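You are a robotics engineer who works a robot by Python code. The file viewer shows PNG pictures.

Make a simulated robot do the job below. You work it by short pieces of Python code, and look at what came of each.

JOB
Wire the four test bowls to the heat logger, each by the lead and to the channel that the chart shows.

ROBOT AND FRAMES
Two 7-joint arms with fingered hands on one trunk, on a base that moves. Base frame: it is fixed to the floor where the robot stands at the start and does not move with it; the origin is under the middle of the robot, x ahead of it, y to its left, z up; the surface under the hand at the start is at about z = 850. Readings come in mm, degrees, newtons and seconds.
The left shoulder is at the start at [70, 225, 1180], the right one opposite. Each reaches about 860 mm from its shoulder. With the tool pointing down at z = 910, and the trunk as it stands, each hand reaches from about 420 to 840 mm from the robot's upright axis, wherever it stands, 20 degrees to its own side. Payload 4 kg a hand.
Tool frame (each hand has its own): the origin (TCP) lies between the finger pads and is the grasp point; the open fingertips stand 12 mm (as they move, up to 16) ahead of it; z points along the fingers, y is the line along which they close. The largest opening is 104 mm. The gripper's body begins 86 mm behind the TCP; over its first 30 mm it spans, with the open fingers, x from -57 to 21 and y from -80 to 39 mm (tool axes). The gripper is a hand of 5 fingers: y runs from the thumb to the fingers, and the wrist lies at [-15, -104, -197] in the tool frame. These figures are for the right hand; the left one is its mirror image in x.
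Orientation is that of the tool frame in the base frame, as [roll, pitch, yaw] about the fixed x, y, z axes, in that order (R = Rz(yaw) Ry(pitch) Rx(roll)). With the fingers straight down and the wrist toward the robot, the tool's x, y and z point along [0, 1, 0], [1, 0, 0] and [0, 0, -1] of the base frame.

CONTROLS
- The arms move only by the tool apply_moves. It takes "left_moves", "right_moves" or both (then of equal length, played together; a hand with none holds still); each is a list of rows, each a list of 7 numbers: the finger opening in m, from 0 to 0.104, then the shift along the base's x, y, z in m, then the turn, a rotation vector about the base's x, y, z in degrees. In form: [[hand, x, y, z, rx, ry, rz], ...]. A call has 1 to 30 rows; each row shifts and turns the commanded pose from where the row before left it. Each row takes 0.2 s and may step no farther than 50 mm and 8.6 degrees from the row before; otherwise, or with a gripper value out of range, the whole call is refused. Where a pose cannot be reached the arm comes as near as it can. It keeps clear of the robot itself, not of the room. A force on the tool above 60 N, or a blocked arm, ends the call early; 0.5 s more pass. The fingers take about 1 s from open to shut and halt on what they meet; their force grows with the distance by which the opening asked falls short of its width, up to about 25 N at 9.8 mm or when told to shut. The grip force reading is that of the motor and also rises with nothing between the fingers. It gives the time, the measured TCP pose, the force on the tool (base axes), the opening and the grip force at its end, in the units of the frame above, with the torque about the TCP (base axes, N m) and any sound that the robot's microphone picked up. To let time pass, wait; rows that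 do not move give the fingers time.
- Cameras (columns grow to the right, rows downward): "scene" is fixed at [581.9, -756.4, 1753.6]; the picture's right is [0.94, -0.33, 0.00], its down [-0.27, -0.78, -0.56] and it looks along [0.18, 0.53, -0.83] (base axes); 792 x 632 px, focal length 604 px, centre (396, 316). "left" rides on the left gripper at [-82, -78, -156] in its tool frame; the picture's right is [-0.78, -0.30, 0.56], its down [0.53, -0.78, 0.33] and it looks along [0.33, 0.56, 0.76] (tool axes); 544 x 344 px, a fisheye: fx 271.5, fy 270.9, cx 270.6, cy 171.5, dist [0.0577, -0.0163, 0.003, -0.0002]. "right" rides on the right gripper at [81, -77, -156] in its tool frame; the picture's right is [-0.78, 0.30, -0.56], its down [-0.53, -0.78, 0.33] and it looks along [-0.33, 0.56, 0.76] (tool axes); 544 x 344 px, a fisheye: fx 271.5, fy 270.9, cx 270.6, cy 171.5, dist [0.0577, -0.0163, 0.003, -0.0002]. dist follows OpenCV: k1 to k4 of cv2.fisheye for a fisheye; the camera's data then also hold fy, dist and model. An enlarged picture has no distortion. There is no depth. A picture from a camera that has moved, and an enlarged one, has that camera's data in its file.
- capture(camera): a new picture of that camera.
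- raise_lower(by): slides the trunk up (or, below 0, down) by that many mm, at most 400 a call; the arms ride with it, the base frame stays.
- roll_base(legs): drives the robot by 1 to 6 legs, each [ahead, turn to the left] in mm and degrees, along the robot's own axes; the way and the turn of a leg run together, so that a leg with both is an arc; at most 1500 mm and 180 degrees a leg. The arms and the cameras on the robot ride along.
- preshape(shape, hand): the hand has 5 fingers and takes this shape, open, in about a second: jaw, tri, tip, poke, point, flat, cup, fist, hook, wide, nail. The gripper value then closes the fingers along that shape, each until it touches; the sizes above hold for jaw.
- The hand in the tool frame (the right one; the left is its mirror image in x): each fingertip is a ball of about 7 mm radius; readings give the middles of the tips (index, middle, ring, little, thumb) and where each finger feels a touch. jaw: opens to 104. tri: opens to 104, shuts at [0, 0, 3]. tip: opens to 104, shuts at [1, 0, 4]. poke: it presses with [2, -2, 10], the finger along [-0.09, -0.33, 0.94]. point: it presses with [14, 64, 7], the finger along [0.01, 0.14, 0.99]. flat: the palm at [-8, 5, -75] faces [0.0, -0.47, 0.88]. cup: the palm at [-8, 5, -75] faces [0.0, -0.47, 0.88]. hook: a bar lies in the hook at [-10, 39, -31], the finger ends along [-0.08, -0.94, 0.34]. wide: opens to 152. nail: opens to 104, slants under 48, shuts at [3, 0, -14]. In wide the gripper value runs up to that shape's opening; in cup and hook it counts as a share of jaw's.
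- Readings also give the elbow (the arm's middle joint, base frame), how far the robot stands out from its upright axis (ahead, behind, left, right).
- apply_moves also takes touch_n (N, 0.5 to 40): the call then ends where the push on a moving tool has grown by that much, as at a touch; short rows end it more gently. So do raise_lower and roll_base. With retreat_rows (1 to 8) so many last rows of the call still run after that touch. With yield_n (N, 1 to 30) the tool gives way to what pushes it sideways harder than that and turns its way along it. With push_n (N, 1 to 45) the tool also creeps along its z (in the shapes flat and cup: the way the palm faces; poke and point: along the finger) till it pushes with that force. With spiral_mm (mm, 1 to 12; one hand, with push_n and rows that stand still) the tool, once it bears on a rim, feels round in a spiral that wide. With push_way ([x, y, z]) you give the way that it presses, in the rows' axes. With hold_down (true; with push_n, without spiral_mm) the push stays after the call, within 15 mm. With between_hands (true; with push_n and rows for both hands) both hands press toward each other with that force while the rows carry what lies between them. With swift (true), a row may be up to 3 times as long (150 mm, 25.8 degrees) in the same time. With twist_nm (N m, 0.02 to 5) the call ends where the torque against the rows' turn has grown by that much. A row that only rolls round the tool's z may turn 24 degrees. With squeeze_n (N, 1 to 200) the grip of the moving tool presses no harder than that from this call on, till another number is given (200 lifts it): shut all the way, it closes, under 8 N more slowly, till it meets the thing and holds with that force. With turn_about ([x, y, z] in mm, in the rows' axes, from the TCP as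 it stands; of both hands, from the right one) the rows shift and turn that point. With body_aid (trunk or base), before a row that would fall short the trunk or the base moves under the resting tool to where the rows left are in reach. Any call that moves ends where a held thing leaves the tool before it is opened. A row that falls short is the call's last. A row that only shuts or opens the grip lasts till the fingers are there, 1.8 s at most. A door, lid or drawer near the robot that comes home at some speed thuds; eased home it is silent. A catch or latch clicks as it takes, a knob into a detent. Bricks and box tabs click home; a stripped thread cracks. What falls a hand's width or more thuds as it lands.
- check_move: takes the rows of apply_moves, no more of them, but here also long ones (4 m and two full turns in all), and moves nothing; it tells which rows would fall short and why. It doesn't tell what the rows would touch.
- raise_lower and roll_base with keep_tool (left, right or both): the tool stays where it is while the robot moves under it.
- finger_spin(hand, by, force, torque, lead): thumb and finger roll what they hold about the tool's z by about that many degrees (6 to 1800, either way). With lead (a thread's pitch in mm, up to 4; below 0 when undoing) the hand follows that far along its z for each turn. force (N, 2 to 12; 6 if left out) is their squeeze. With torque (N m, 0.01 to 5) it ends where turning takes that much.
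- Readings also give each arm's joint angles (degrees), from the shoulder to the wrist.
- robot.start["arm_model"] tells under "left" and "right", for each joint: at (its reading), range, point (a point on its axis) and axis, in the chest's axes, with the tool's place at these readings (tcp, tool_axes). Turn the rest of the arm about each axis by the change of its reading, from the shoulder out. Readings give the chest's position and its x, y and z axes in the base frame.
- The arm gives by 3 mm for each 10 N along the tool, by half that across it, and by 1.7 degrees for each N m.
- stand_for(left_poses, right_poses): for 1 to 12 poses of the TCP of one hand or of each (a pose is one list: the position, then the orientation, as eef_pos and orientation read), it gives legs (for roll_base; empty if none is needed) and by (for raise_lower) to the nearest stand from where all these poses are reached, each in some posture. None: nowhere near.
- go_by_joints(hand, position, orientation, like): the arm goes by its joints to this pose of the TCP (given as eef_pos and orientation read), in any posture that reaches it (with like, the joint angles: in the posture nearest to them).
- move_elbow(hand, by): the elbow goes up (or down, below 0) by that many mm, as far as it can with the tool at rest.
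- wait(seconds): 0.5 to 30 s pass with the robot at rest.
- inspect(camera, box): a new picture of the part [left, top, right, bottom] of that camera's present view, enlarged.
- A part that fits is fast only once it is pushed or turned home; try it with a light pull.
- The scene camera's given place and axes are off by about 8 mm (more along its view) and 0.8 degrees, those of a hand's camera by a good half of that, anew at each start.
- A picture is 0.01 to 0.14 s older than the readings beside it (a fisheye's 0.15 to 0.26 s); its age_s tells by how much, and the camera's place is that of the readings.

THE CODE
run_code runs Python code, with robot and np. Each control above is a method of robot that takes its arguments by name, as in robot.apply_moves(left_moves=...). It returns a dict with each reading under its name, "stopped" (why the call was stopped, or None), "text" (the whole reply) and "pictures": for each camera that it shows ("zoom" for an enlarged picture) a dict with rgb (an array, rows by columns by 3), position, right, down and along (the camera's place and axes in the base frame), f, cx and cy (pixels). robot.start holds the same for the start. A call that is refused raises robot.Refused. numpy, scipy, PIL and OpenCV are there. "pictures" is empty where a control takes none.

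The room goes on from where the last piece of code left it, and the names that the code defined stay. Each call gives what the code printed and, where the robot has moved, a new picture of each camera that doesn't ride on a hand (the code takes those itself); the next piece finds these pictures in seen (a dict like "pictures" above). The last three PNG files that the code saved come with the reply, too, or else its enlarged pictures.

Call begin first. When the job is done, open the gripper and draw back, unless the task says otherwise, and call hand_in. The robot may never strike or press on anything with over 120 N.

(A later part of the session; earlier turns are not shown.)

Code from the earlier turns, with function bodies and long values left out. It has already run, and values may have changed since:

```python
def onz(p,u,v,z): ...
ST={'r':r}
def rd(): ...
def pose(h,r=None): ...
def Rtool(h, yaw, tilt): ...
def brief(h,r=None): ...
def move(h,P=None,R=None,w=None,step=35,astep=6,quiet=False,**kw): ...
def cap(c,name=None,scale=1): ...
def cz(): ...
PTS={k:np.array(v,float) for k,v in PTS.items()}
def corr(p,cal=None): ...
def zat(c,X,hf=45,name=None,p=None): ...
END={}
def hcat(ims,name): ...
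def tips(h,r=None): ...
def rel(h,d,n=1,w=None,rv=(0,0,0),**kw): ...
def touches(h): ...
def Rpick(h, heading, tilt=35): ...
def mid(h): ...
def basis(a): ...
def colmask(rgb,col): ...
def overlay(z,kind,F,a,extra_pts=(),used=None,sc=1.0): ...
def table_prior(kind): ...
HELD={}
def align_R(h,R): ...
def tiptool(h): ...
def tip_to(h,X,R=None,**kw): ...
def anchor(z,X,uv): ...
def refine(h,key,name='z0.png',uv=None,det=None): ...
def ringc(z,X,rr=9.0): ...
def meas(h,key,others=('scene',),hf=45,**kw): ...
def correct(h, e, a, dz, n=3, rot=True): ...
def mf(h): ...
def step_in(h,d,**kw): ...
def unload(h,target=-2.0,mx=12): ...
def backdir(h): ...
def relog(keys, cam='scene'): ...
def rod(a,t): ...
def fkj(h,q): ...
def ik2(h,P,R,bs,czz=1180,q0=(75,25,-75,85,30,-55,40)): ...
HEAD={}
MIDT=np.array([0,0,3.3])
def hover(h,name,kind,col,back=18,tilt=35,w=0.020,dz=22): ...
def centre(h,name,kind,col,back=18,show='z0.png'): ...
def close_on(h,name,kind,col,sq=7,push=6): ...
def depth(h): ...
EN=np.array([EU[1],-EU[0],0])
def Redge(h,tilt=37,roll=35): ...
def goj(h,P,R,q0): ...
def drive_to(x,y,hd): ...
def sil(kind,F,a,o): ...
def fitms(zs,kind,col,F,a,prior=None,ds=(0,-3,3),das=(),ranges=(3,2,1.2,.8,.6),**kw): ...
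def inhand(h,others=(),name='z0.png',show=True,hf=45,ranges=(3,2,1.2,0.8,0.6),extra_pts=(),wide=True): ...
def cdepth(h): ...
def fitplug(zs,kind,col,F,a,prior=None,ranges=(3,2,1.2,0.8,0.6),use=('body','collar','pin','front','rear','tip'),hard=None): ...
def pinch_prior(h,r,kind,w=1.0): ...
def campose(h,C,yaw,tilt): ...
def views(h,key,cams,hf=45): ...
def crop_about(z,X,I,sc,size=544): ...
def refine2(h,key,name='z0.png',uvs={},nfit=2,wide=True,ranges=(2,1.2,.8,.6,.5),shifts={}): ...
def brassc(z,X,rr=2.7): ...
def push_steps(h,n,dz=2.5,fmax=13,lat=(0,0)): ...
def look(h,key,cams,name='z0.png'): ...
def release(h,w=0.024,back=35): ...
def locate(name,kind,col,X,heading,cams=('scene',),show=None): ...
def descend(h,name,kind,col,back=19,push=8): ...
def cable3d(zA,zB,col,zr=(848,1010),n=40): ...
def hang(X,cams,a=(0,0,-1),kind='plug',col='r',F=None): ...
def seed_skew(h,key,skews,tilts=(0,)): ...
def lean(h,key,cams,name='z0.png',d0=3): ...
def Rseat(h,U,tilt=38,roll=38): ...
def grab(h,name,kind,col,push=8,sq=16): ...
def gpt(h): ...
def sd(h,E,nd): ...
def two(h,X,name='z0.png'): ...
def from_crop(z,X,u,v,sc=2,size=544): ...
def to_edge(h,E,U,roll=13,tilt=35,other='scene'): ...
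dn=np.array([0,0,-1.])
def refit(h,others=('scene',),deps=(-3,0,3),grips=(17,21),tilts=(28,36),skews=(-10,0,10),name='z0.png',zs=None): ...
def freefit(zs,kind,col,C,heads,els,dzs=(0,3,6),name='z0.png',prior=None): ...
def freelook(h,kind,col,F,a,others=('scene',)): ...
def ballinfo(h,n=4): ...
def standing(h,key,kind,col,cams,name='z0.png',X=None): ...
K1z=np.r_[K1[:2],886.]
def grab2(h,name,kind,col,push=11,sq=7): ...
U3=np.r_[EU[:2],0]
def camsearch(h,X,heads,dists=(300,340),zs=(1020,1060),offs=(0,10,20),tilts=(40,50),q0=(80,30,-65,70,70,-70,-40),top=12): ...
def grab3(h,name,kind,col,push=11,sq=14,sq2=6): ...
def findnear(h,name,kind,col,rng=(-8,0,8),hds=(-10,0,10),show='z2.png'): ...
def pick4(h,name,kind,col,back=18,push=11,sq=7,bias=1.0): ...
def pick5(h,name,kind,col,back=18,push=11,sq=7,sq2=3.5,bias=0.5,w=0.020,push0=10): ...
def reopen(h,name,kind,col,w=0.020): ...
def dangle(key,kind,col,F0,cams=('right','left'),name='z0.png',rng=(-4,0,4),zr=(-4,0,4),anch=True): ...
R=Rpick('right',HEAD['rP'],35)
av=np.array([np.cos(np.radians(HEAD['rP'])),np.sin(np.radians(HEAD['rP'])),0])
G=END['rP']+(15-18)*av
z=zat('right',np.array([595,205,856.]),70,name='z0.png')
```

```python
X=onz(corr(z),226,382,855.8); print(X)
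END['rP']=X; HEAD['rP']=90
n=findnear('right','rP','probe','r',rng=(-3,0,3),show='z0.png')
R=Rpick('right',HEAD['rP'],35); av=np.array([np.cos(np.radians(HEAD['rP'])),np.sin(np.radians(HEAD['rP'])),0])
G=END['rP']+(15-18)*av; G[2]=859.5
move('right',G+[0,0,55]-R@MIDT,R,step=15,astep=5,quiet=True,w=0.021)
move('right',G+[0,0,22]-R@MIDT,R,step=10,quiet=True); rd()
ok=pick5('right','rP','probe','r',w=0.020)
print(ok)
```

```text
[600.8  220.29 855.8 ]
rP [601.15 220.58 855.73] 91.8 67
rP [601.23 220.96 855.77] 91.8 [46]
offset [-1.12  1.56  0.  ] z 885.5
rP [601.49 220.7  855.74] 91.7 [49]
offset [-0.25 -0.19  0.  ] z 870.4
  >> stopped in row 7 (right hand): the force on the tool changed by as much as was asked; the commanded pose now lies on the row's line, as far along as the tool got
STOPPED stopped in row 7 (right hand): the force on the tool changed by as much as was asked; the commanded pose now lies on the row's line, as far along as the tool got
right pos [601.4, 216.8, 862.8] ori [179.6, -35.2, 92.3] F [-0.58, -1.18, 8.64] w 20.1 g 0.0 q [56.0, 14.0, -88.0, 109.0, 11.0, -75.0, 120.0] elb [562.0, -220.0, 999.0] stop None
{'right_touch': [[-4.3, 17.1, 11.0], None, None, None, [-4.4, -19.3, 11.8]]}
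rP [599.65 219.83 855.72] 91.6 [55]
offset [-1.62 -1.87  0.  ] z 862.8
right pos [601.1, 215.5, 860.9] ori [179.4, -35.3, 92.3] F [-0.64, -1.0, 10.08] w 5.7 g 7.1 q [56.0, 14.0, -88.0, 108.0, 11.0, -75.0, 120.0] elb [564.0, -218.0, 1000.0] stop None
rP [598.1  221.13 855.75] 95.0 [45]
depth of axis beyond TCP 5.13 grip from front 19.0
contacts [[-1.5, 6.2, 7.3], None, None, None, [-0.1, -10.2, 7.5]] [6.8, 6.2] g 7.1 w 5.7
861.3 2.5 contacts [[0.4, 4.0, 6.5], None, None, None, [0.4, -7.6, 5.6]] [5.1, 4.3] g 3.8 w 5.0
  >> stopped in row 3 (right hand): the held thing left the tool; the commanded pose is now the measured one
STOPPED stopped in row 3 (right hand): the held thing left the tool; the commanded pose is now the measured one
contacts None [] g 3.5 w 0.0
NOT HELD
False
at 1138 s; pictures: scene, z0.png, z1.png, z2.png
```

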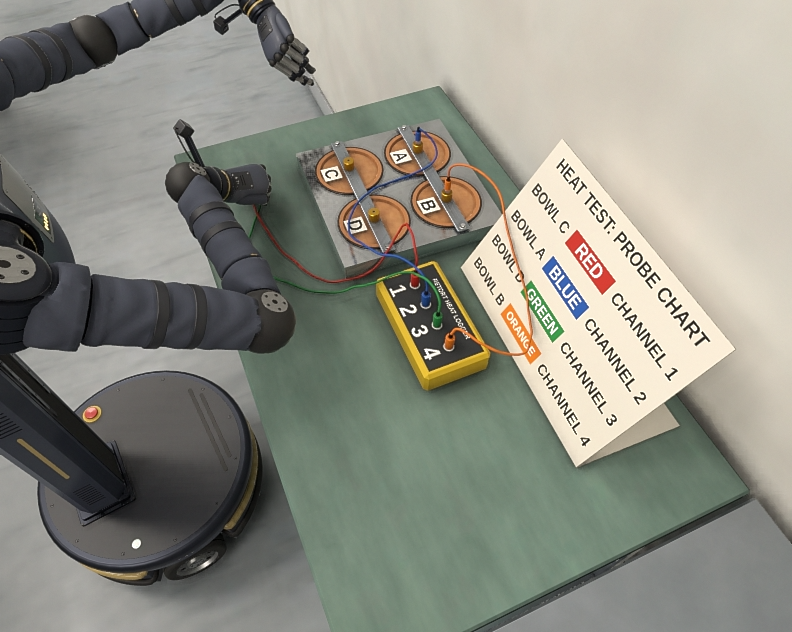

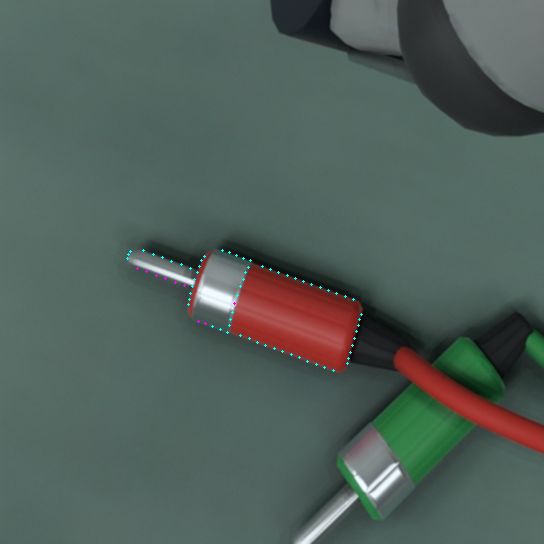

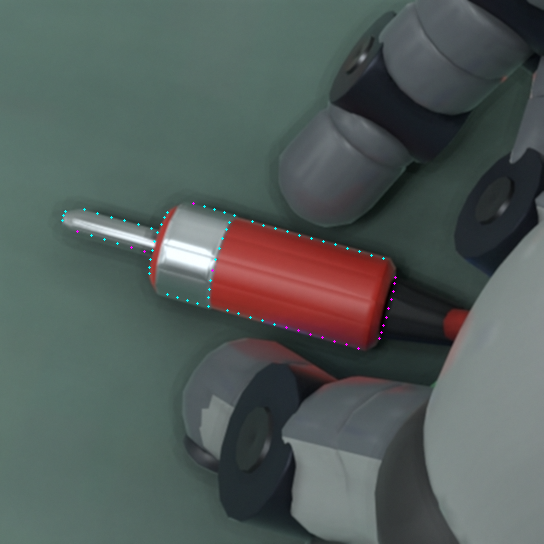

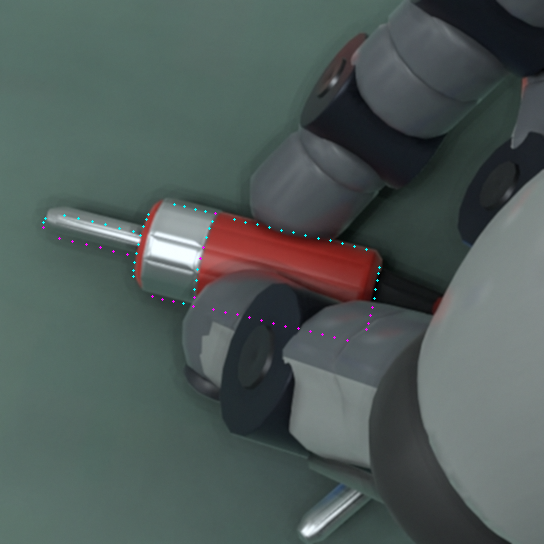

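```python
def pick6(h,name,kind,col,back=18,push=11,sq0=1.5,sq2=4,bias=0.8,w=0.020):
    rel(h,(0,0,0),n=1,w=w)
    yv=pose(h)[1][:,1].copy(); yv[2]=0
    d,F,a=centre(h,name,kind,col,back,show='z1.png')
    z=pose(h)[0][2]; rel(h,(d+bias*yv)*0.8+[0,0,872-z],n=3); rd()
    d,F,a=centre(h,name,kind,col,back,show='z1.png'); d=d+bias*yv
    if np.linalg.norm(d)>0.8: rel(h,d*0.7,n=1)
    rel(h,(0,0,-16),n=16,touch_n=1.0); print('touch',pose(h)[0][2],mf(h))
    rel(h,(0,0,0.7),n=1)
    rel(h,(0,0,0),n=6,w=0.0,squeeze_n=sq0); brief(h); cdepth(h) if h in HELD else None
    rel(h,(0,0,0),n=10,push_n=push,push_way=[0,0,-1]); brief(h)
    F,a,ims=locate(name,kind,col,END[name],HEAD[name],cams=(h,)); hcat(ims,'z2.png')
    p,R=pose(h); HELD[h]=dict(kind=kind,col=col,F=R.T@(F-p),a=R.T@a); depth(h); cdepth(h); print(ST['r'][h+'_fingertips'][0],ST['r'][h+'_fingertips'][4])
    r=rel(h,(0,0,0),n=2,squeeze_n=sq2); cdepth(h)
    r=rel(h,(0,0,5),n=2); print(round(pose(h)[0][2],1),round(mf(h)[2],1),end=' '); cdepth(h)
    r=rel(h,(0,0,9),n=3); cdepth(h)
    t=ST['r'].get(h+'_touch')
    if r['stopped'] or not t or not (t[0] and t[4]): print('NOT HELD'); return False
    print(ST['r'][h+'_fingertips'][0],ST['r'][h+'_fingertips'][4])
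    return True
ok=False
if reopen('right','rP','probe','r'): ok=pick6('right','rP','probe','r')
print(ok)
```

```text
rP [599.13 219.86 855.77] 94.4 46
rP [598.93 219.87 855.77] 94.3 [47]
offset [-1.11 -1.3   0.  ] z 882.7
rP [598.2  219.3  855.74] 94.2 [54]
offset [-0.75  2.13  0.  ] z 871.1
  >> stopped in row 12 (right hand): the force on the tool changed by as much as was asked; the commanded pose now lies on the row's line, as far along as the tool got
STOPPED stopped in row 12 (right hand): the force on the tool changed by as much as was asked; the commanded pose now lies on the row's line, as far along as the tool got
touch 863.1 [-0.7 -0.3  0.5]
right pos [599.2, 216.0, 863.8] ori [179.9, -34.8, 94.2] F [0.12, 0.09, 0.39] w 6.5 g 1.2 q [56.0, 15.0, -86.0, 109.0, 12.0, -73.0, 116.0] elb [560.0, -220.0, 1000.0] stop None
contacts [[-0.3, 5.3, 5.5], None, None, None, [-2.7, -5.9, 6.4]] [4.7, 6.8] g 1.2 w 6.5
right pos [598.0, 215.2, 861.5] ori [179.6, -35.4, 94.4] F [0.14, -1.16, 9.79] w 7.3 g 1.6 q [55.0, 15.0, -86.0, 109.0, 12.0, -73.0, 116.0] elb [562.0, -224.0, 998.0] stop None
rP [597.97 219.62 855.77] 95.0 [52]
depth of axis beyond TCP 5.74 grip from front 17.5
contacts [[-1.7, 6.0, 7.2], None, None, None, [-1.7, -10.3, 8.9]] [6.9, 8.2] g 1.6 w 7.3
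[1.5, 9.9, 3.8] [0.6, -10.8, 3.2]
contacts [[-0.3, 4.6, 5.3], None, None, None, [-2.0, -10.8, 7.8]] [4.5, 7.5] g 4.4 w 7.5
862.6 4.6 contacts [[-0.2, 6.5, 5.5], None, None, None, [-1.6, -7.0, 6.5]] [4.6, 6.2] g 4.3 w 7.3
  >> stopped in row 3 (right hand): the held thing left the tool; the commanded pose is now the measured one
STOPPED stopped in row 3 (right hand): the held thing left the tool; the commanded pose is now the measured one
contacts None [] g 4.1 w 0.0
NOT HELD
False
at 1155 s; pictures: scene, z0.png, z1.png, z2.png
```

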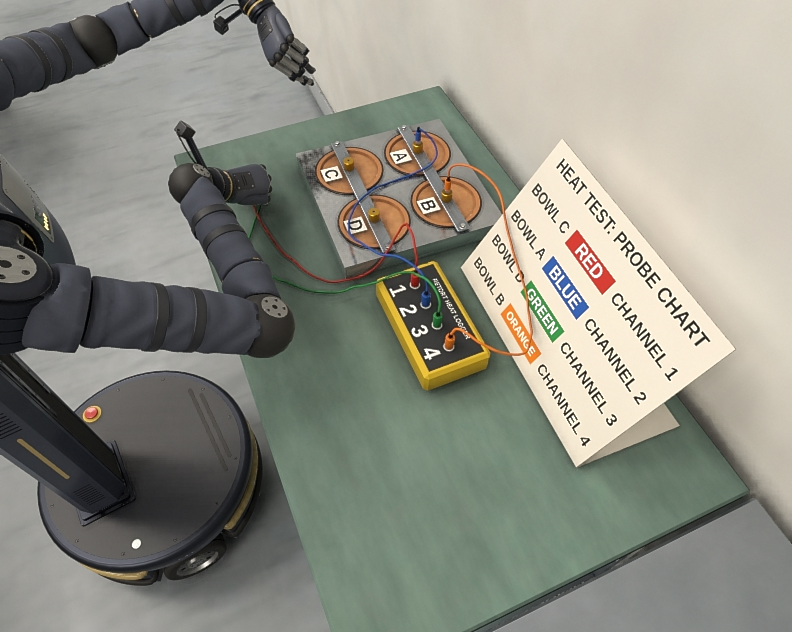

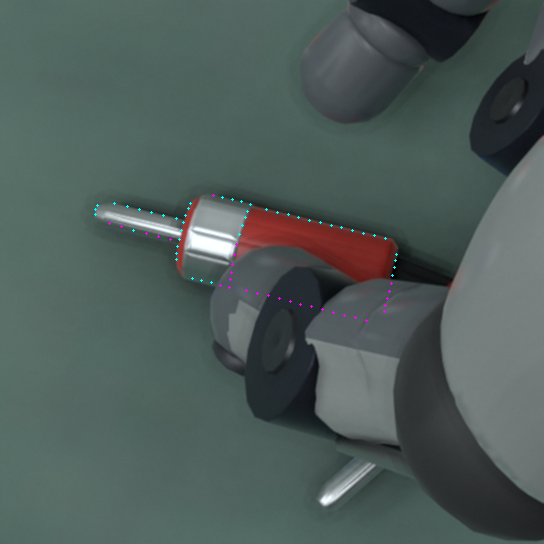

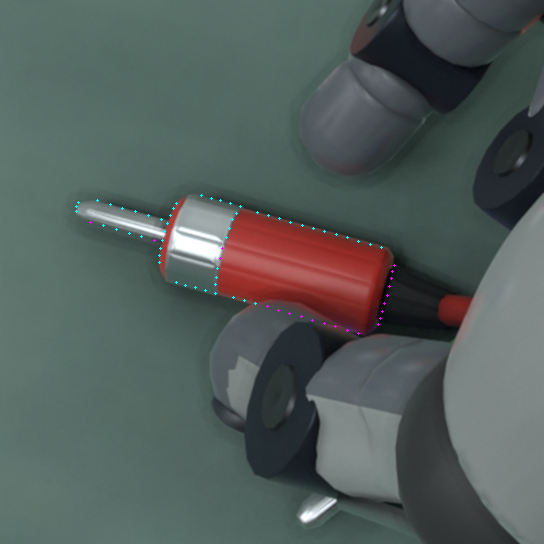

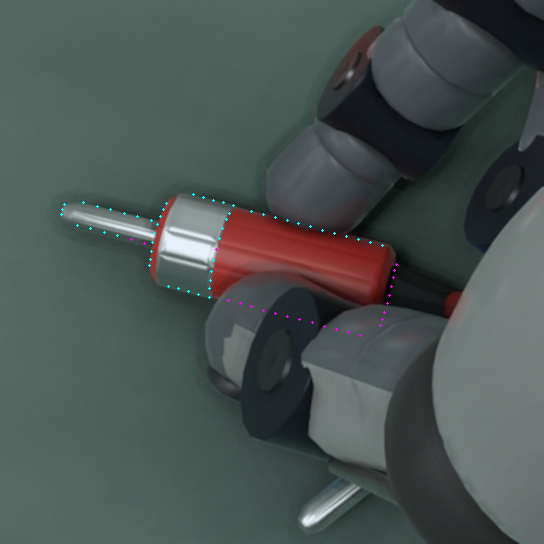

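```python
rel('right',(0,0,25),n=3); rel('right',(0,0,0),n=2,w=0.030); 
for tl in (-35,-20,-5):
    R=Rtool('right',4,tl); move('right',np.array([620,275,880]),R,w=0.016,quiet=True)
    rel('right',(0,0,-10),n=2); rel('right',(0,0,-16),n=16,touch_n=1.5)
    T=[];B=[];Z=[]
    for i in range(3):
        r=step_in('right',(0,0,-0.6)); t=r.get('right_touch'); B.append(np.array(r['right_fingertips'])[[0,4]]); Z.append(pose('right')[0][2])
        if t and t[0] and t[4]: T.append([t[0],t[4]])
    nn=R.T@np.array([0,0,-1.]); B=np.mean(B,0)
    print('TILT',tl,'TCP above',np.mean(Z)-850,'balls n',B@nn,'touch',np.mean(T,0).round(1).tolist() if T else t,'n',np.mean(T,0)@nn if T else None,'balls',B.round(1).tolist())
    rel('right',(0,0,18),n=3)
```

```text
>> stopped in row 11 (right hand): the force on the tool changed by as much as was asked; the commanded pose now lies on the row's line, as far along as the tool got
STOPPED stopped in row 11 (right hand): the force on the tool changed by as much as was asked; the commanded pose now lies on the row's line, as far along as the tool got
z [618.8 274.8 861.7] F [0.07 0.33 2.5 ] w 19.5 g 0.0
z [618.7 274.4 862.2] F [-0.02 -0.42  4.95] w 17.3 g 0.0
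z [618.7 274.  861.5] F [ 0.25 -0.28  4.76] w 14.8 g 0.0
TILT -35 TCP above 11.800000000000068 balls n [2.59 2.6 ] touch [None, None, None, None, [-5.7, -17.1, 12.8]] n None balls [[1.2, 14.9, 4.0], [-0.8, -15.5, 2.6]]
  >> stopped in row 12 (right hand): the force on the tool changed by as much as was asked; the commanded pose now lies on the row's line, as far along as the tool got
STOPPED stopped in row 12 (right hand): the force on the tool changed by as much as was asked; the commanded pose now lies on the row's line, as far along as the tool got
z [620.3 275.7 863.3] F [ 0.26 -0.31  1.25] w 14.9 g 0.0
z [620.3 275.3 862.3] F [0.05 0.2  2.63] w 19.5 g 2.9
  >> stopped in row 3 (right hand): the held thing left the tool; the commanded pose is now the measured one
STOPPED stopped in row 3 (right hand): the held thing left the tool; the commanded pose is now the measured one
z [620.1 275.2 862.7] F [0.3 0.2 2.6] w 15.5 g 0.1
TILT -20 TCP above 12.766666666666765 balls n [3.33 2.72] touch [[-4.3, 16.3, 11.2], [-6.1, -17.7, 11.3]] n [12.  12.7] balls [[0.9, 14.8, 3.9], [0.1, -16.4, 2.9]]
  >> stopped in row 10 (right hand): the force on the tool changed by as much as was asked; the commanded pose now lies on the row's line, as far along as the tool got
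STOPPED stopped in row 10 (right hand): the force on the tool changed by as much as was asked; the commanded pose now lies on the row's line, as far along as the tool got
z [620.7 275.1 861. ] F [ 0.4  -0.31  2.46] w 17.3 g 0.1
z [620.5 275.1 860.9] F [ 0.36 -0.26  2.53] w 18.2 g 0.2
z [620.5 275.  861. ] F [-0.08 -0.48  4.39] w 17.4 g 0.1
TILT -5 TCP above 10.966666666666697 balls n [4.06 3.21] touch [[3.0, 17.3, 12.8], [-5.6, -17.7, 10.5]] n [12.49 10.95] balls [[0.3, 15.1, 4.1], [-0.2, -15.4, 3.2]]
at 1185 s; pictures: scene
```

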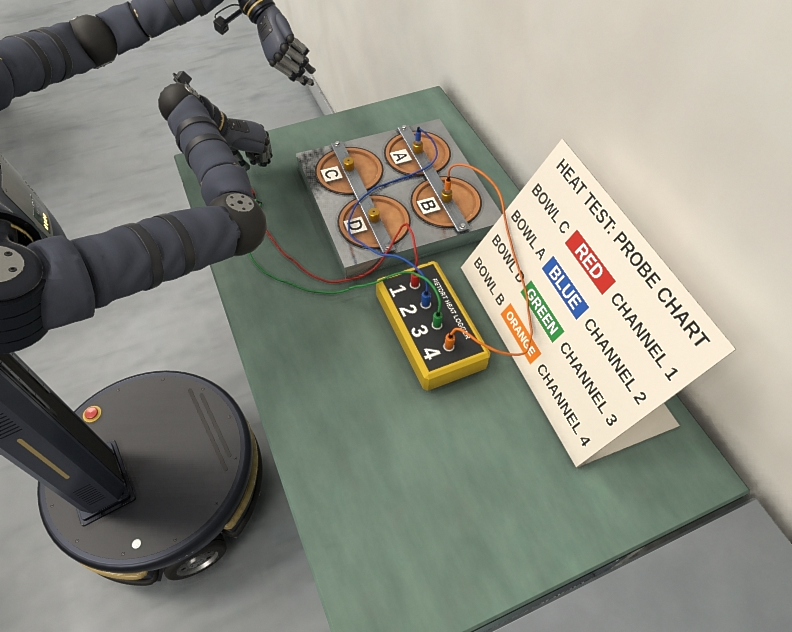

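```python
def goover(h,name,tilt=0,dz=22,w=0.020,back=18):
    R=Rpick(h,HEAD[name],tilt); av=np.array([np.cos(np.radians(HEAD[name])),np.sin(np.radians(HEAD[name])),0])
    G=END[name]+(15-back)*av; G[2]=859.5
    p=pose(h)[0]; P=G+[0,0,dz]-R@MIDT
    if np.linalg.norm((P-p)[:2])>15: move(h,np.r_[P[:2],max(p[2],P[2]+8)],R,step=15,astep=5,quiet=True,w=w)
    move(h,P,R,step=10,quiet=True,w=w); rd()
def pick7(h,name,kind,col,back=18,push=4,sq=5,bias=0.6):
    yv=pose(h)[1][:,1].copy(); yv[2]=0
    d,F,a=centre(h,name,kind,col,back,show='z1.png')
    z=pose(h)[0][2]; rel(h,(d+bias*yv)*0.8+[0,0,871-z],n=3); rd()
    d,F,a=centre(h,name,kind,col,back,show='z1.png'); d=d+bias*yv
    if np.linalg.norm(d)>0.8: rel(h,d*0.7,n=1)
    rel(h,(0,0,-16),n=12,touch_n=1.5)
    rel(h,(0,0,0),n=4,push_n=push,push_way=[0,0,-1]); brief(h)
    rel(h,(0,0,0),n=6,w=0.0,push_n=push,push_way=[0,0,-1],squeeze_n=sq); brief(h)
    F,a,ims=locate(name,kind,col,END[name],HEAD[name],cams=(h,)); hcat(ims,'z2.png')
    p,R=pose(h); HELD[h]=dict(kind=kind,col=col,F=R.T@(F-p),a=R.T@a); depth(h); cdepth(h)
    r=rel(h,(0,0,12),n=3); cdepth(h)
    t=ST['r'].get(h+'_touch')
    if r['stopped'] or not t or not (t[0] and t[4]): print('NOT HELD'); return False
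    ballinfo(h,3)
    return bool(ST['r'].get(h+'_touch'))
rel('right',(0,0,12),n=2,w=0.030)
goover('right','rP',tilt=0)
n=findnear('right','rP','probe','r',show='z0.png')
ok=False
if n>25:
    goover('right','rP',tilt=0); ok=pick7('right','rP','probe','r')
print(ok)
```

```text
rP [598.31 219.34 855.73] 100.8 60
rP [597.88 219.12 855.7 ] 101.0 [67]
offset [ 1.96 -0.11  0.  ] z 884.8
rP [599.48 220.39 855.67] 101.0 [64]
offset [0.35 0.75 0.  ] z 869.5
  >> stopped in row 8 (right hand): the force on the tool changed by as much as was asked; the commanded pose now lies on the row's line, as far along as the tool got
STOPPED stopped in row 8 (right hand): the force on the tool changed by as much as was asked; the commanded pose now lies on the row's line, as far along as the tool got
right pos [600.9, 217.1, 863.2] ori [180.0, 0.0, 100.9] F [-0.16, 0.14, 3.65] w 18.2 g 0.1 q [70.0, -2.0, -92.0, 93.0, 33.0, -94.0, 96.0] elb [580.0, -118.0, 1066.0] stop None
right pos [601.0, 217.2, 863.5] ori [179.8, 0.0, 100.8] F [0.81, 0.02, 3.62] w 4.3 g 4.7 q [70.0, -2.0, -92.0, 94.0, 33.0, -95.0, 96.0] elb [580.0, -118.0, 1066.0] stop None
rP [598.1  218.11 855.76] 102.6 [56]
depth of axis beyond TCP 7.73 grip from front 16.5
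contacts [[1.6, 6.0, 7.3], None, None, None, [-0.1, -7.4, 6.6]] [7.3, 6.6] g 4.7 w 4.3
contacts [[1.0, 3.2, 6.4], None, None, None, [0.5, -6.5, 4.3]] [6.4, 4.3] g 5.1 w 3.9
balls [[1.4, 8.3, 4.6], [0.3, -12.0, 3.3]] dist 20.4 n [4.6 3.3] contacts n [5.6 5.2] axis 7.7 w 3.9 g 5.3
True
at 1199 s; pictures: scene, z0.png, z1.png, z2.png
```

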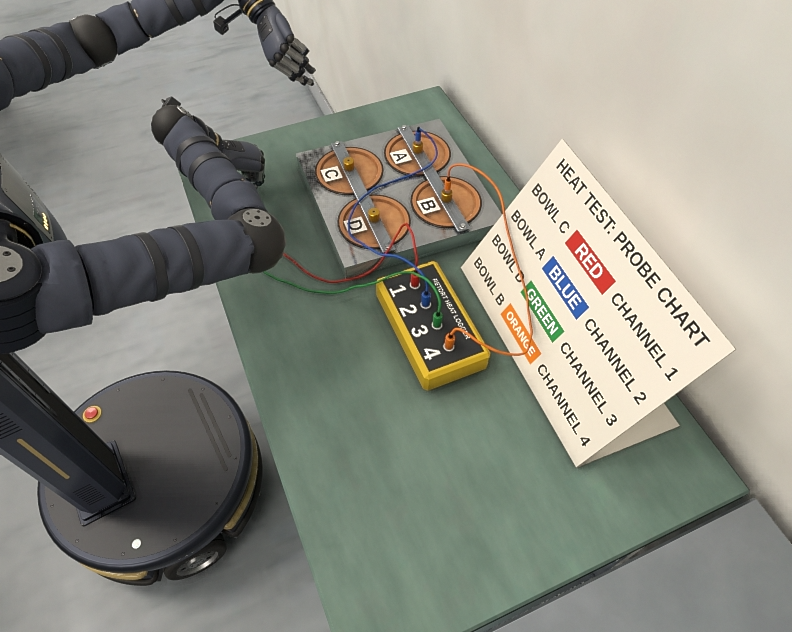

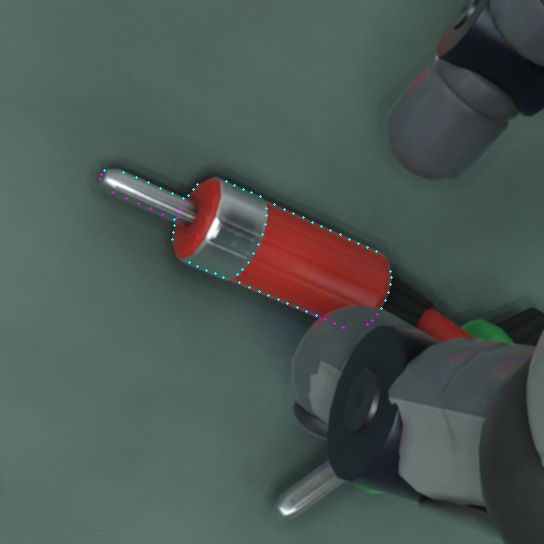

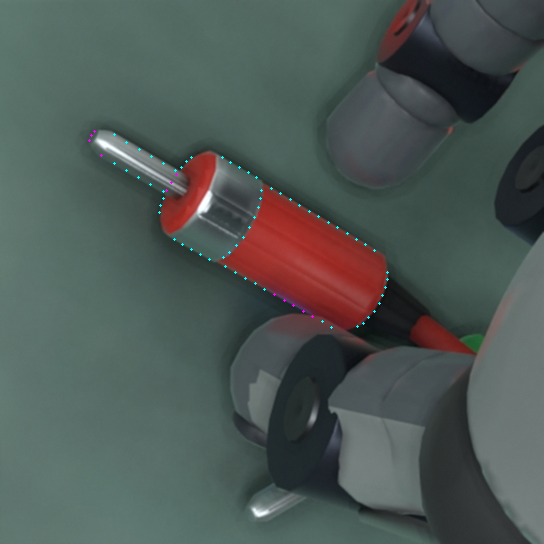

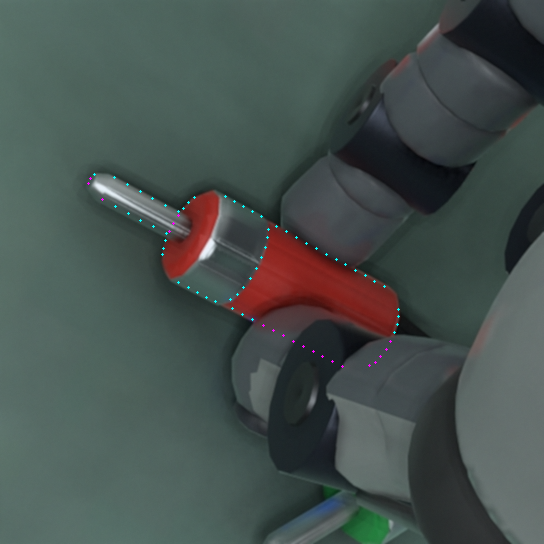

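```python
H=HELD['right']; H['F']=H['F']+np.array([0,0.5,-0.8])
r=rel('right',(40,3,12),n=4,squeeze_n=3.5); cdepth('right')
r=rel('right',(35,3,26),n=4); cdepth('right')
if ST['r'].get('right_touch') and not r['stopped']:
    Eb=K1z+U3*292+np.r_[EN[:2],0]*2.6
    Rs=Rseat('right',U3,0,13); N=np.array([U3[1],-U3[0],0])
    r=move('right',Eb+[0,0,5.8+7]-Rs@gpt('right'),Rs,step=10,astep=4,quiet=True); cdepth('right'); rd()
    F,a=inhand('right',['left']); p,R=pose('right'); G=p+R@gpt('right'); print('in',(G-Eb)@N,'above',G[2]-5.8-886,p)
```

```text
contacts [[1.7, 4.2, 5.2], None, None, None, [1.3, -7.2, 5.4]] [5.2, 5.4] g 3.6 w 4.8
contacts [[1.2, 4.5, 5.1], None, None, None, [1.7, -6.5, 5.6]] [5.1, 5.6] g 3.7 w 4.8
contacts [[1.2, 2.6, 4.8], None, None, None, [-0.5, -6.7, 5.3]] [4.8, 5.3] g 2.8 w 5.6
in hand F [17.3  -2.23  7.66] a [ 1.   -0.04  0.01] tilt 0.5 | world tip [714.32 262.02 897.85] a [-0.08  1.   -0.02] [48, 42]
depth of axis beyond TCP 7.51 grip from front 17.4
in 0.7170886700391705 above 6.545629187627583 [716.7 231.  906. ]
at 1203 s; pictures: scene, z0.png
```

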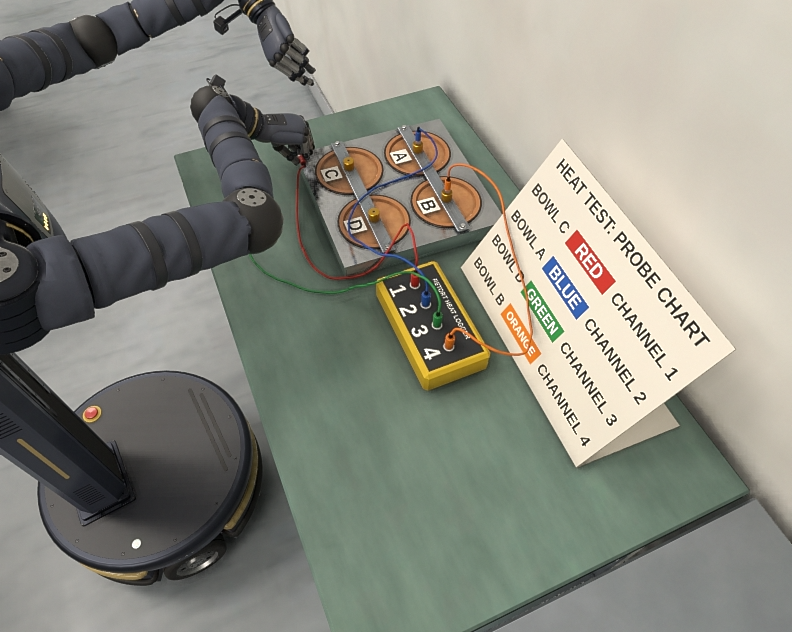

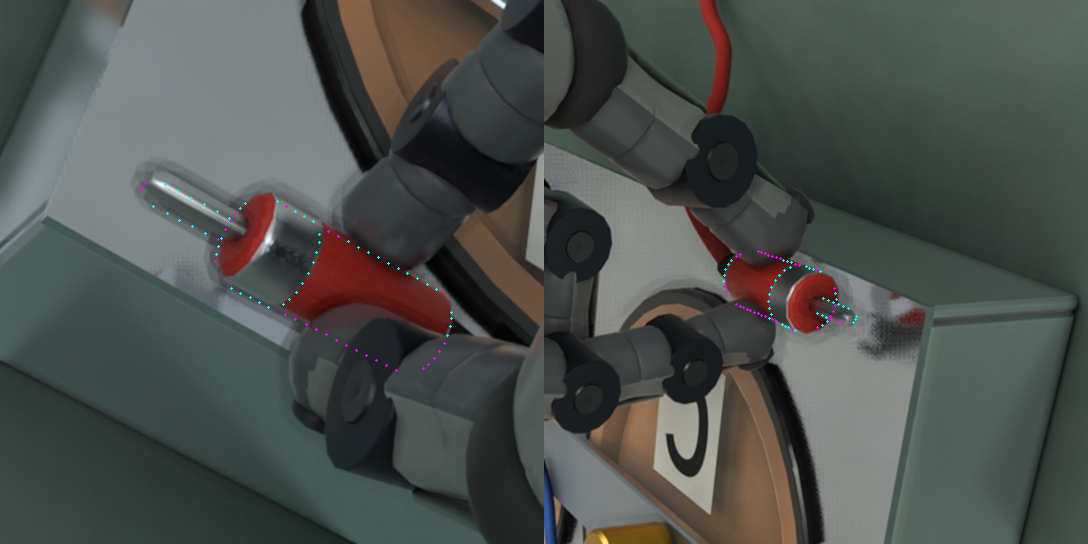

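```python
rel('right',-N*1.0+[0,0,-4.5],n=2,squeeze_n=1.5)
rel('right',(0,0,-6),n=6,touch_n=1.0); sd('right',Eb,dn)
for i in range(9):
    step_in('right',(0,0,-1.0)); sd('right',Eb,dn)
    if mf('right')[2]>6 or pose('right')[0][2]-886<9.8: break
ballinfo('right',3)
F,a=inhand('right',['left'])
```

```text
>> stopped in row 5 (right hand): the force on the tool changed by as much as was asked; the commanded pose now lies on the row's line, as far along as the tool got
STOPPED stopped in row 5 (right hand): the force on the tool changed by as much as was asked; the commanded pose now lies on the row's line, as far along as the tool got
TCP along push -13.4 F along 1.8 | contacts [[1.5, 4.3, 4.8], None, None, None, [0.4, -7.3, 4.9]] [4.8, 4.9] g 1.3 w 5.6
z [716.4 229.3 899. ] F [0.04 0.73 1.98] w 5.7 g 1.5
TCP along push -13.0 F along 2.0 | contacts [[0.8, 3.7, 5.9], None, None, None, [0.6, -7.2, 5.3]] [5.9, 5.3] g 1.5 w 5.7
z [715.1 229.9 898.9] F [0.43 0.3  2.53] w 6.0 g 1.3
TCP along push -12.9 F along 2.5 | contacts [[0.8, 4.3, 5.3], None, None, None, [0.4, -7.3, 4.9]] [5.3, 4.9] g 1.3 w 6.0
z [716.7 229.3 898.7] F [-0.22 -0.23  4.42] w 6.1 g 1.5
TCP along push -12.7 F along 4.4 | contacts [[0.5, 3.9, 5.0], None, None, None, [0.4, -7.0, 4.5]] [5.0, 4.5] g 1.5 w 6.1
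z [716.3 230.5 898.3] F [-0.27 -0.39  5.45] w 6.0 g 1.6
TCP along push -12.3 F along 5.4 | contacts [[0.2, 4.8, 5.6], None, None, None, [0.1, -6.8, 5.1]] [5.6, 5.1] g 1.6 w 6.0
z [717.2 230.9 895.3] F [ 0.86 -0.03  3.07] w 5.9 g 1.3
TCP along push -9.3 F along 3.1 | contacts [[1.1, 6.4, 4.8], None, None, None, [1.1, -6.2, 2.5]] [4.8, 2.5] g 1.3 w 5.9
balls [[0.8, 11.5, 4.2], [0.7, -12.4, 2.5]] dist 24.0 n [4.2 2.5] contacts n [4.8 3.2] axis 7.5 w 5.9 g 1.3
in hand F [17.11 -1.75  2.73] a [ 1.   -0.05 -0.01] tilt -0.3 | world tip [714.03 261.68 892.12] a [-0.1   0.99 -0.  ] [57, 46]
depth of axis beyond TCP 2.83 grip from front 17.2
at 1212 s; pictures: scene, z0.png
```

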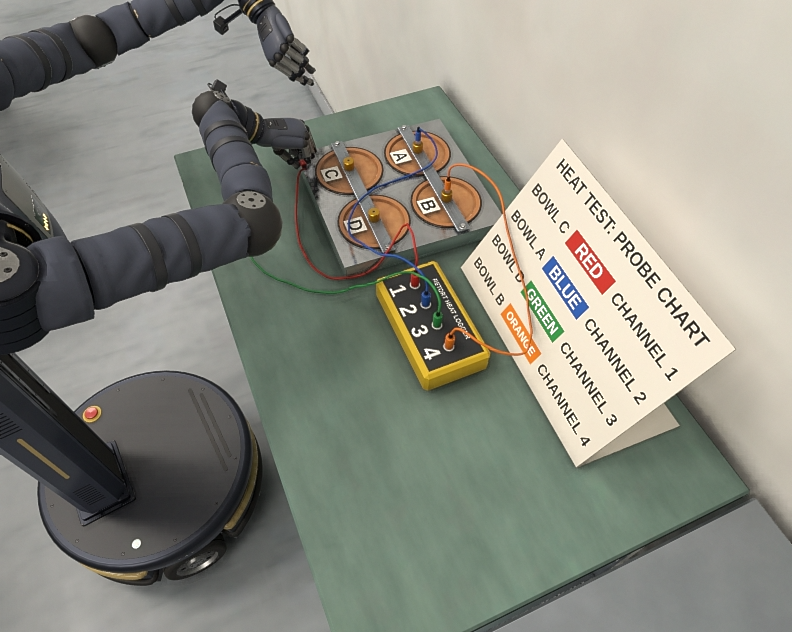

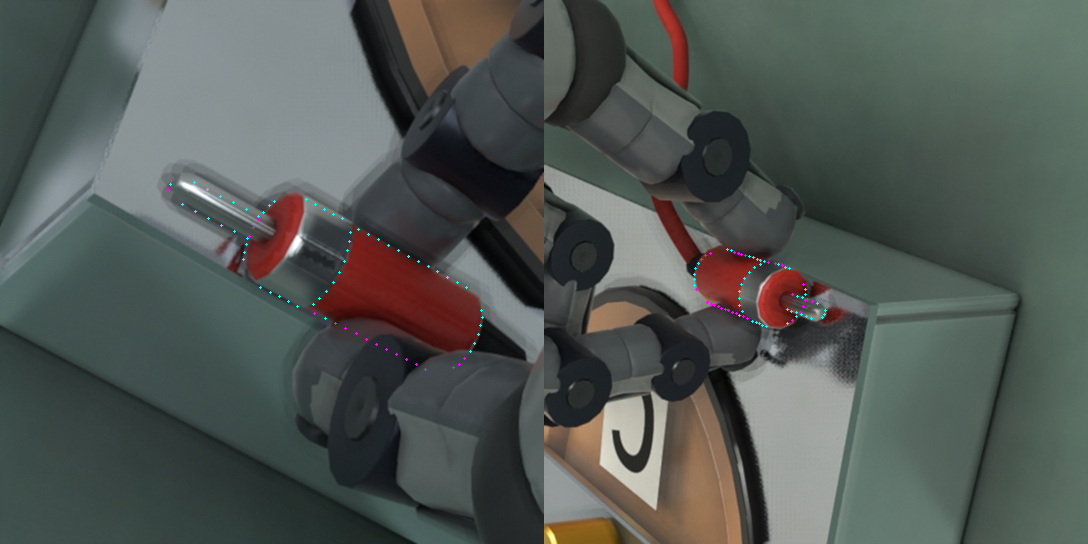

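```python
p,R=pose('right'); piv=R@np.array([0.8,0,3.3]); rv=R[:,1]*36
step_in('right',(0,0,0.9))
rel('right',(0,0,0.9),n=12,rv=rv,turn_about=[float(x) for x in piv]); rel('right',(0,0,0),n=3); brief('right'); sd('right',Eb,dn)
H=HELD['right']; a0=np.array([np.cos(np.radians(33)),-0.04,np.sin(np.radians(33))]); H['a']=a0; H['F']=np.array([0.8,-1,3.0])+a0*16.5
ballinfo('right',3); rd()
F,a=inhand('right',['left'])
```

```text
z [717.3 230.5 895.6] F [1.07 0.92 1.87] w 4.4 g 1.5
right pos [716.6, 227.5, 896.1] ori [163.9, -34.9, 101.9] F [-0.19, 0.37, 0.19] w 5.2 g 1.9 q [63.0, 15.0, -87.0, 96.0, 7.0, -62.0, 115.0] elb [584.0, -216.0, 1035.0] stop None
TCP along push -10.1 F along 0.2 | contacts [[0.0, 5.0, 3.9], None, None, None, [-0.2, -7.0, 3.7]] [3.9, 3.7] g 1.9 w 5.2
balls [[1.0, 9.4, 5.4], [0.2, -13.6, 2.4]] dist 23.2 n [4.  1.9] contacts n [3.1 3.5] axis 2.1 w 5.2 g 1.6
in hand F [15.4  -3.45 12.25] a [ 0.86 -0.1   0.51] tilt 30.5 | world tip [710.29 260.69 895.43] a [-0.16  0.98  0.07] [61, 54]
depth of axis beyond TCP 2.73 grip from front 18.1
at 1218 s; pictures: scene, z0.png
```

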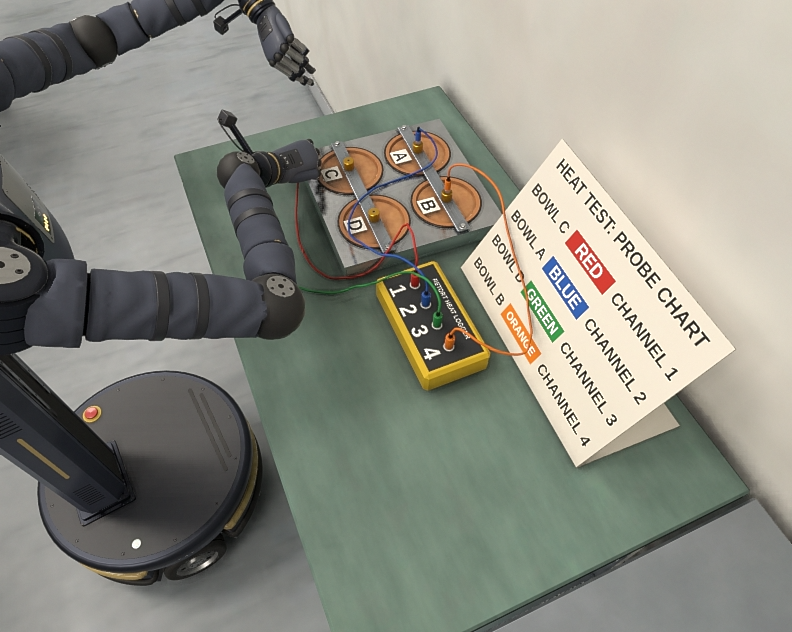

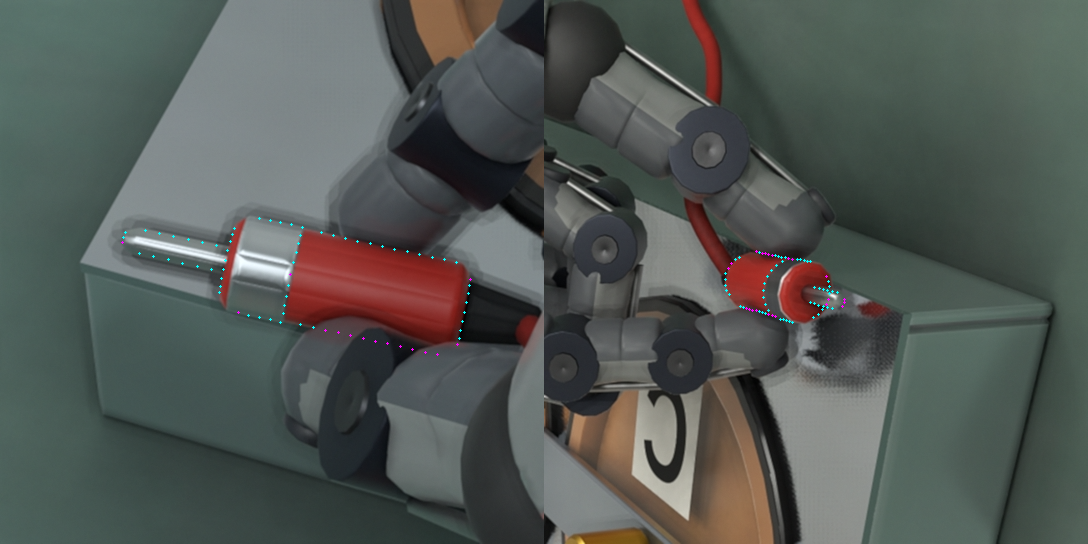

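```python
rel('right',(0,0,0),n=2,squeeze_n=7); rel('right',(1.5,0,3),n=2); ballinfo('right',2)
rel('right',(0,0,0),n=2,squeeze_n=14); ballinfo('right',2)
rel('right',(0,0,0),n=2,squeeze_n=20); ballinfo('right',2)
rd(); F,a=inhand('right',['left'],name='z1.png')
for i in range(2):
    rel('right',(0,0,4),n=2); rel('right',(0,0,-4),n=2); rel('right',(0,0,0),n=6); ballinfo('right',2)
rd(); F,a=inhand('right',['left'])
```

```text
balls [[0.8, 9.5, 5.4], [0.2, -12.5, 2.4]] dist 22.2 n [4.2 2. ] contacts n [3.2 3.8] axis 2.7 w 4.4 g 6.6
balls [[2.0, 9.0, 4.8], [0.2, -12.5, 2.4]] dist 21.7 n [3.1 2. ] contacts n [2.5 2.6] axis 2.7 w 4.3 g 14.0
balls [[0.5, 9.5, 3.7], [-0.4, -10.8, 2.1]] dist 20.4 n [2.9 2. ] contacts n [2.3 1.9] axis 2.7 w 3.8 g 20.1
in hand F [13.83 -3.32 11.14] a [ 0.86 -0.06  0.51] tilt 30.4 | world tip [713.25 260.13 898.89] a [-0.13  0.99  0.08] [55, 46]
depth of axis beyond TCP 2.61 grip from front 16.1
balls [[0.5, 9.5, 3.7], [-0.4, -10.8, 2.1]] dist 20.4 n [2.9 2. ] contacts n [2.9 2.4] axis 2.6 w 3.8 g 20.2
balls [[0.5, 9.5, 3.7], [-0.4, -10.8, 2.1]] dist 20.4 n [2.9 2. ] contacts n [3.  2.4] axis 2.6 w 3.8 g 20.5
in hand F [14.98 -3.22 10.67] a [ 0.88 -0.06  0.48] tilt 28.7 | world tip [713.01 260.03 898.64] a [-0.13  0.98  0.11] [50, 42]
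depth of axis beyond TCP 2.17 grip from front 16.8
at 1231 s; pictures: scene, z1.png, z0.png
```

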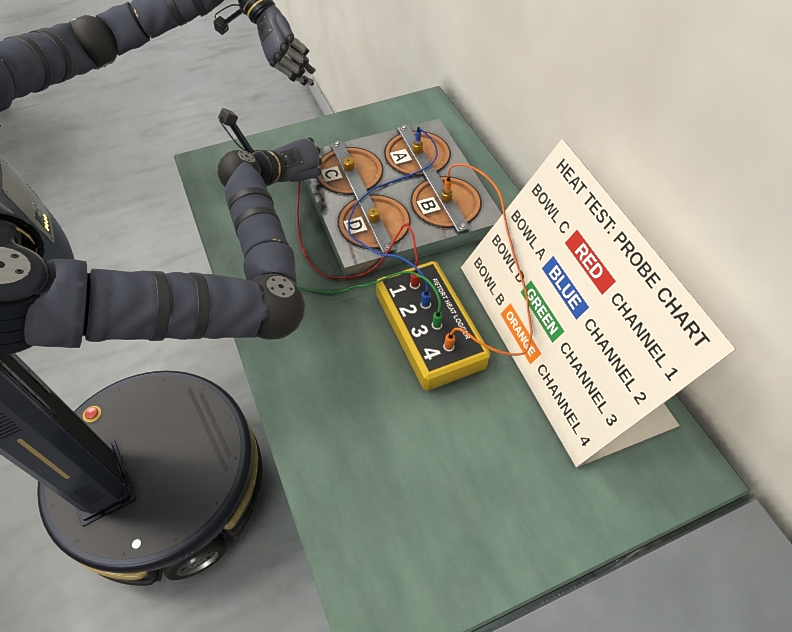

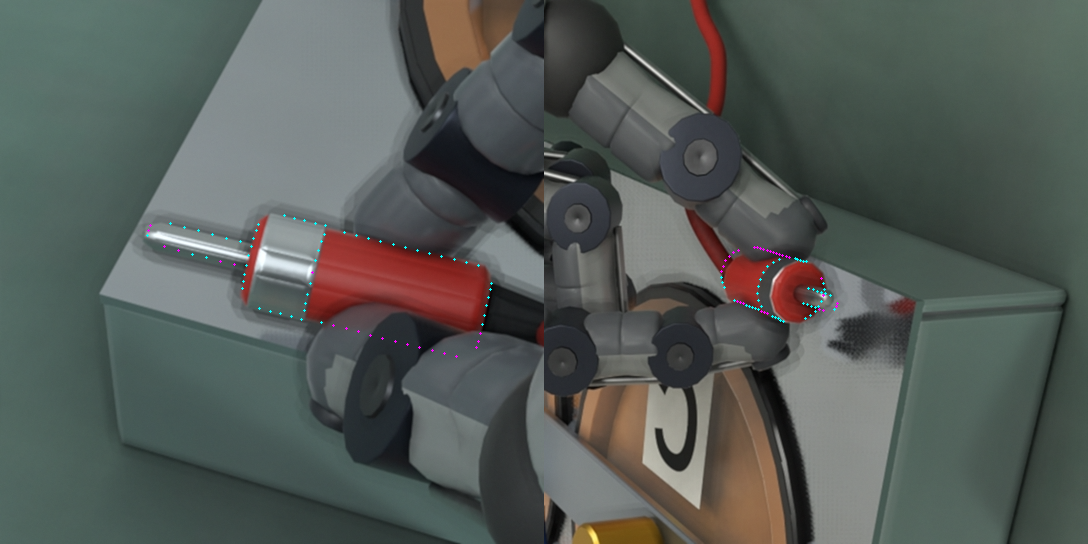

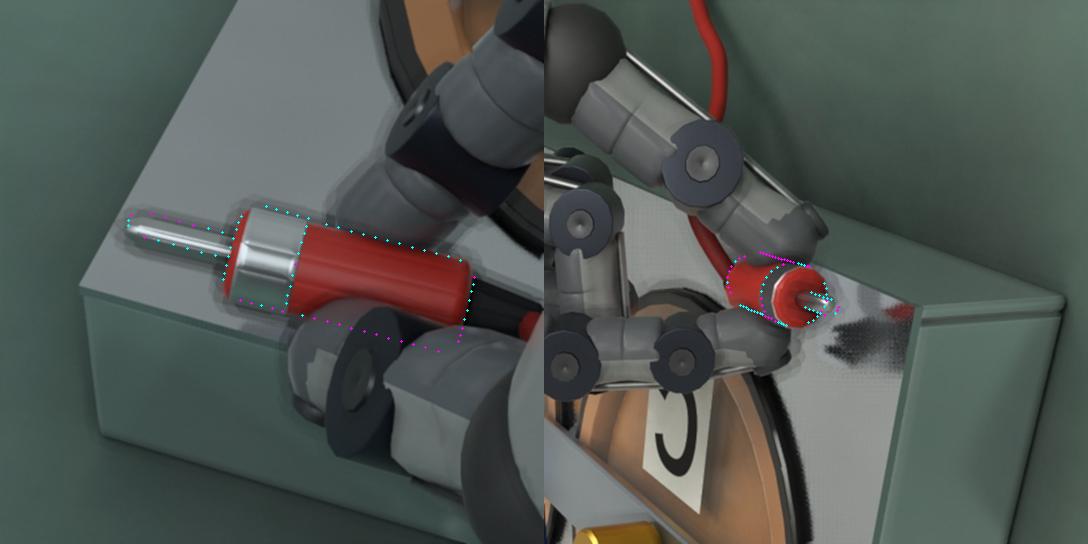

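```python
wp=[(np.array([705,215,950]),pose('right')[1]),(np.array([745,190,995]),Rtool('right',42,12)),(PTS['C']+[-15,0,85],Rtool('right',85,61))]
good=True
for P_,R_ in wp:
    r=move('right',P_,R_,step=20,astep=5,quiet=True,squeeze_n=18); cdepth('right')
    if r['stopped'] or not r.get('right_touch'): good=False; break
if good:
    rd(); F,a=inhand('right',[],name='z1.png')
    tip_to('right',PTS['C']+[0,0,38],step=12,quiet=True)
    tip_to('right',PTS['C']+[0,0,12],step=7,touch_n=2); rd(); cdepth('right')
    views('right','C',['right','left']); seed_skew('right','C',(-6,0,6),(-4,0,4)); e,a=refine2('right','C')
```

```text
contacts [[0.7, 5.3, 4.8], None, None, None, [0.6, -5.4, 2.8]] [3.9, 2.2] g 18.3 w 2.3
contacts [[1.0, 5.3, 3.7], None, None, None, [0.7, -5.8, 3.0]] [2.8, 2.3] g 18.3 w 2.3
contacts [[0.7, 4.2, 3.7], None, None, None, [1.1, -6.8, 3.3]] [2.9, 2.4] g 18.1 w 2.8
in hand F [16.76 -0.52  8.64] a [ 0.9  -0.    0.44] tilt 25.9 | world tip [789.19 183.3  965.88] a [-0.06  0.01 -1.  ] [57]
depth of axis beyond TCP 0.45 grip from front 17.4
right pos [805.3, 182.8, 956.8] ori [179.5, 64.0, 174.4] F [0.4, 0.2, 0.3] w 2.7 g 17.6 q [91.0, 12.0, -113.0, 92.0, 10.0, -53.0, 30.0] elb [613.0, -190.0, 1177.0] stop None
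   err 1.5 0.1
contacts [[1.7, 4.8, 5.5], None, None, None, [0.1, -7.2, 2.5]] [4.2, 2.2] g 18.5 w 2.7
seed 83 [15.55 -4.36 12.39] [ 0.89 -0.17  0.43]
anchor right [179.7 215.5] 17.9 [-0.15 -0.38 -1.44]
anchor left [330.8 268.1] 30.3 [ 1.33  0.88 -0.39]
tip-hole [ 4.   -8.16  9.82] a [-0.01 -0.17 -0.99] [50, 34]
depth of axis beyond TCP 4.28 grip from front 18.4
at 1241 s; pictures: scene, z1.png, z0.png
```

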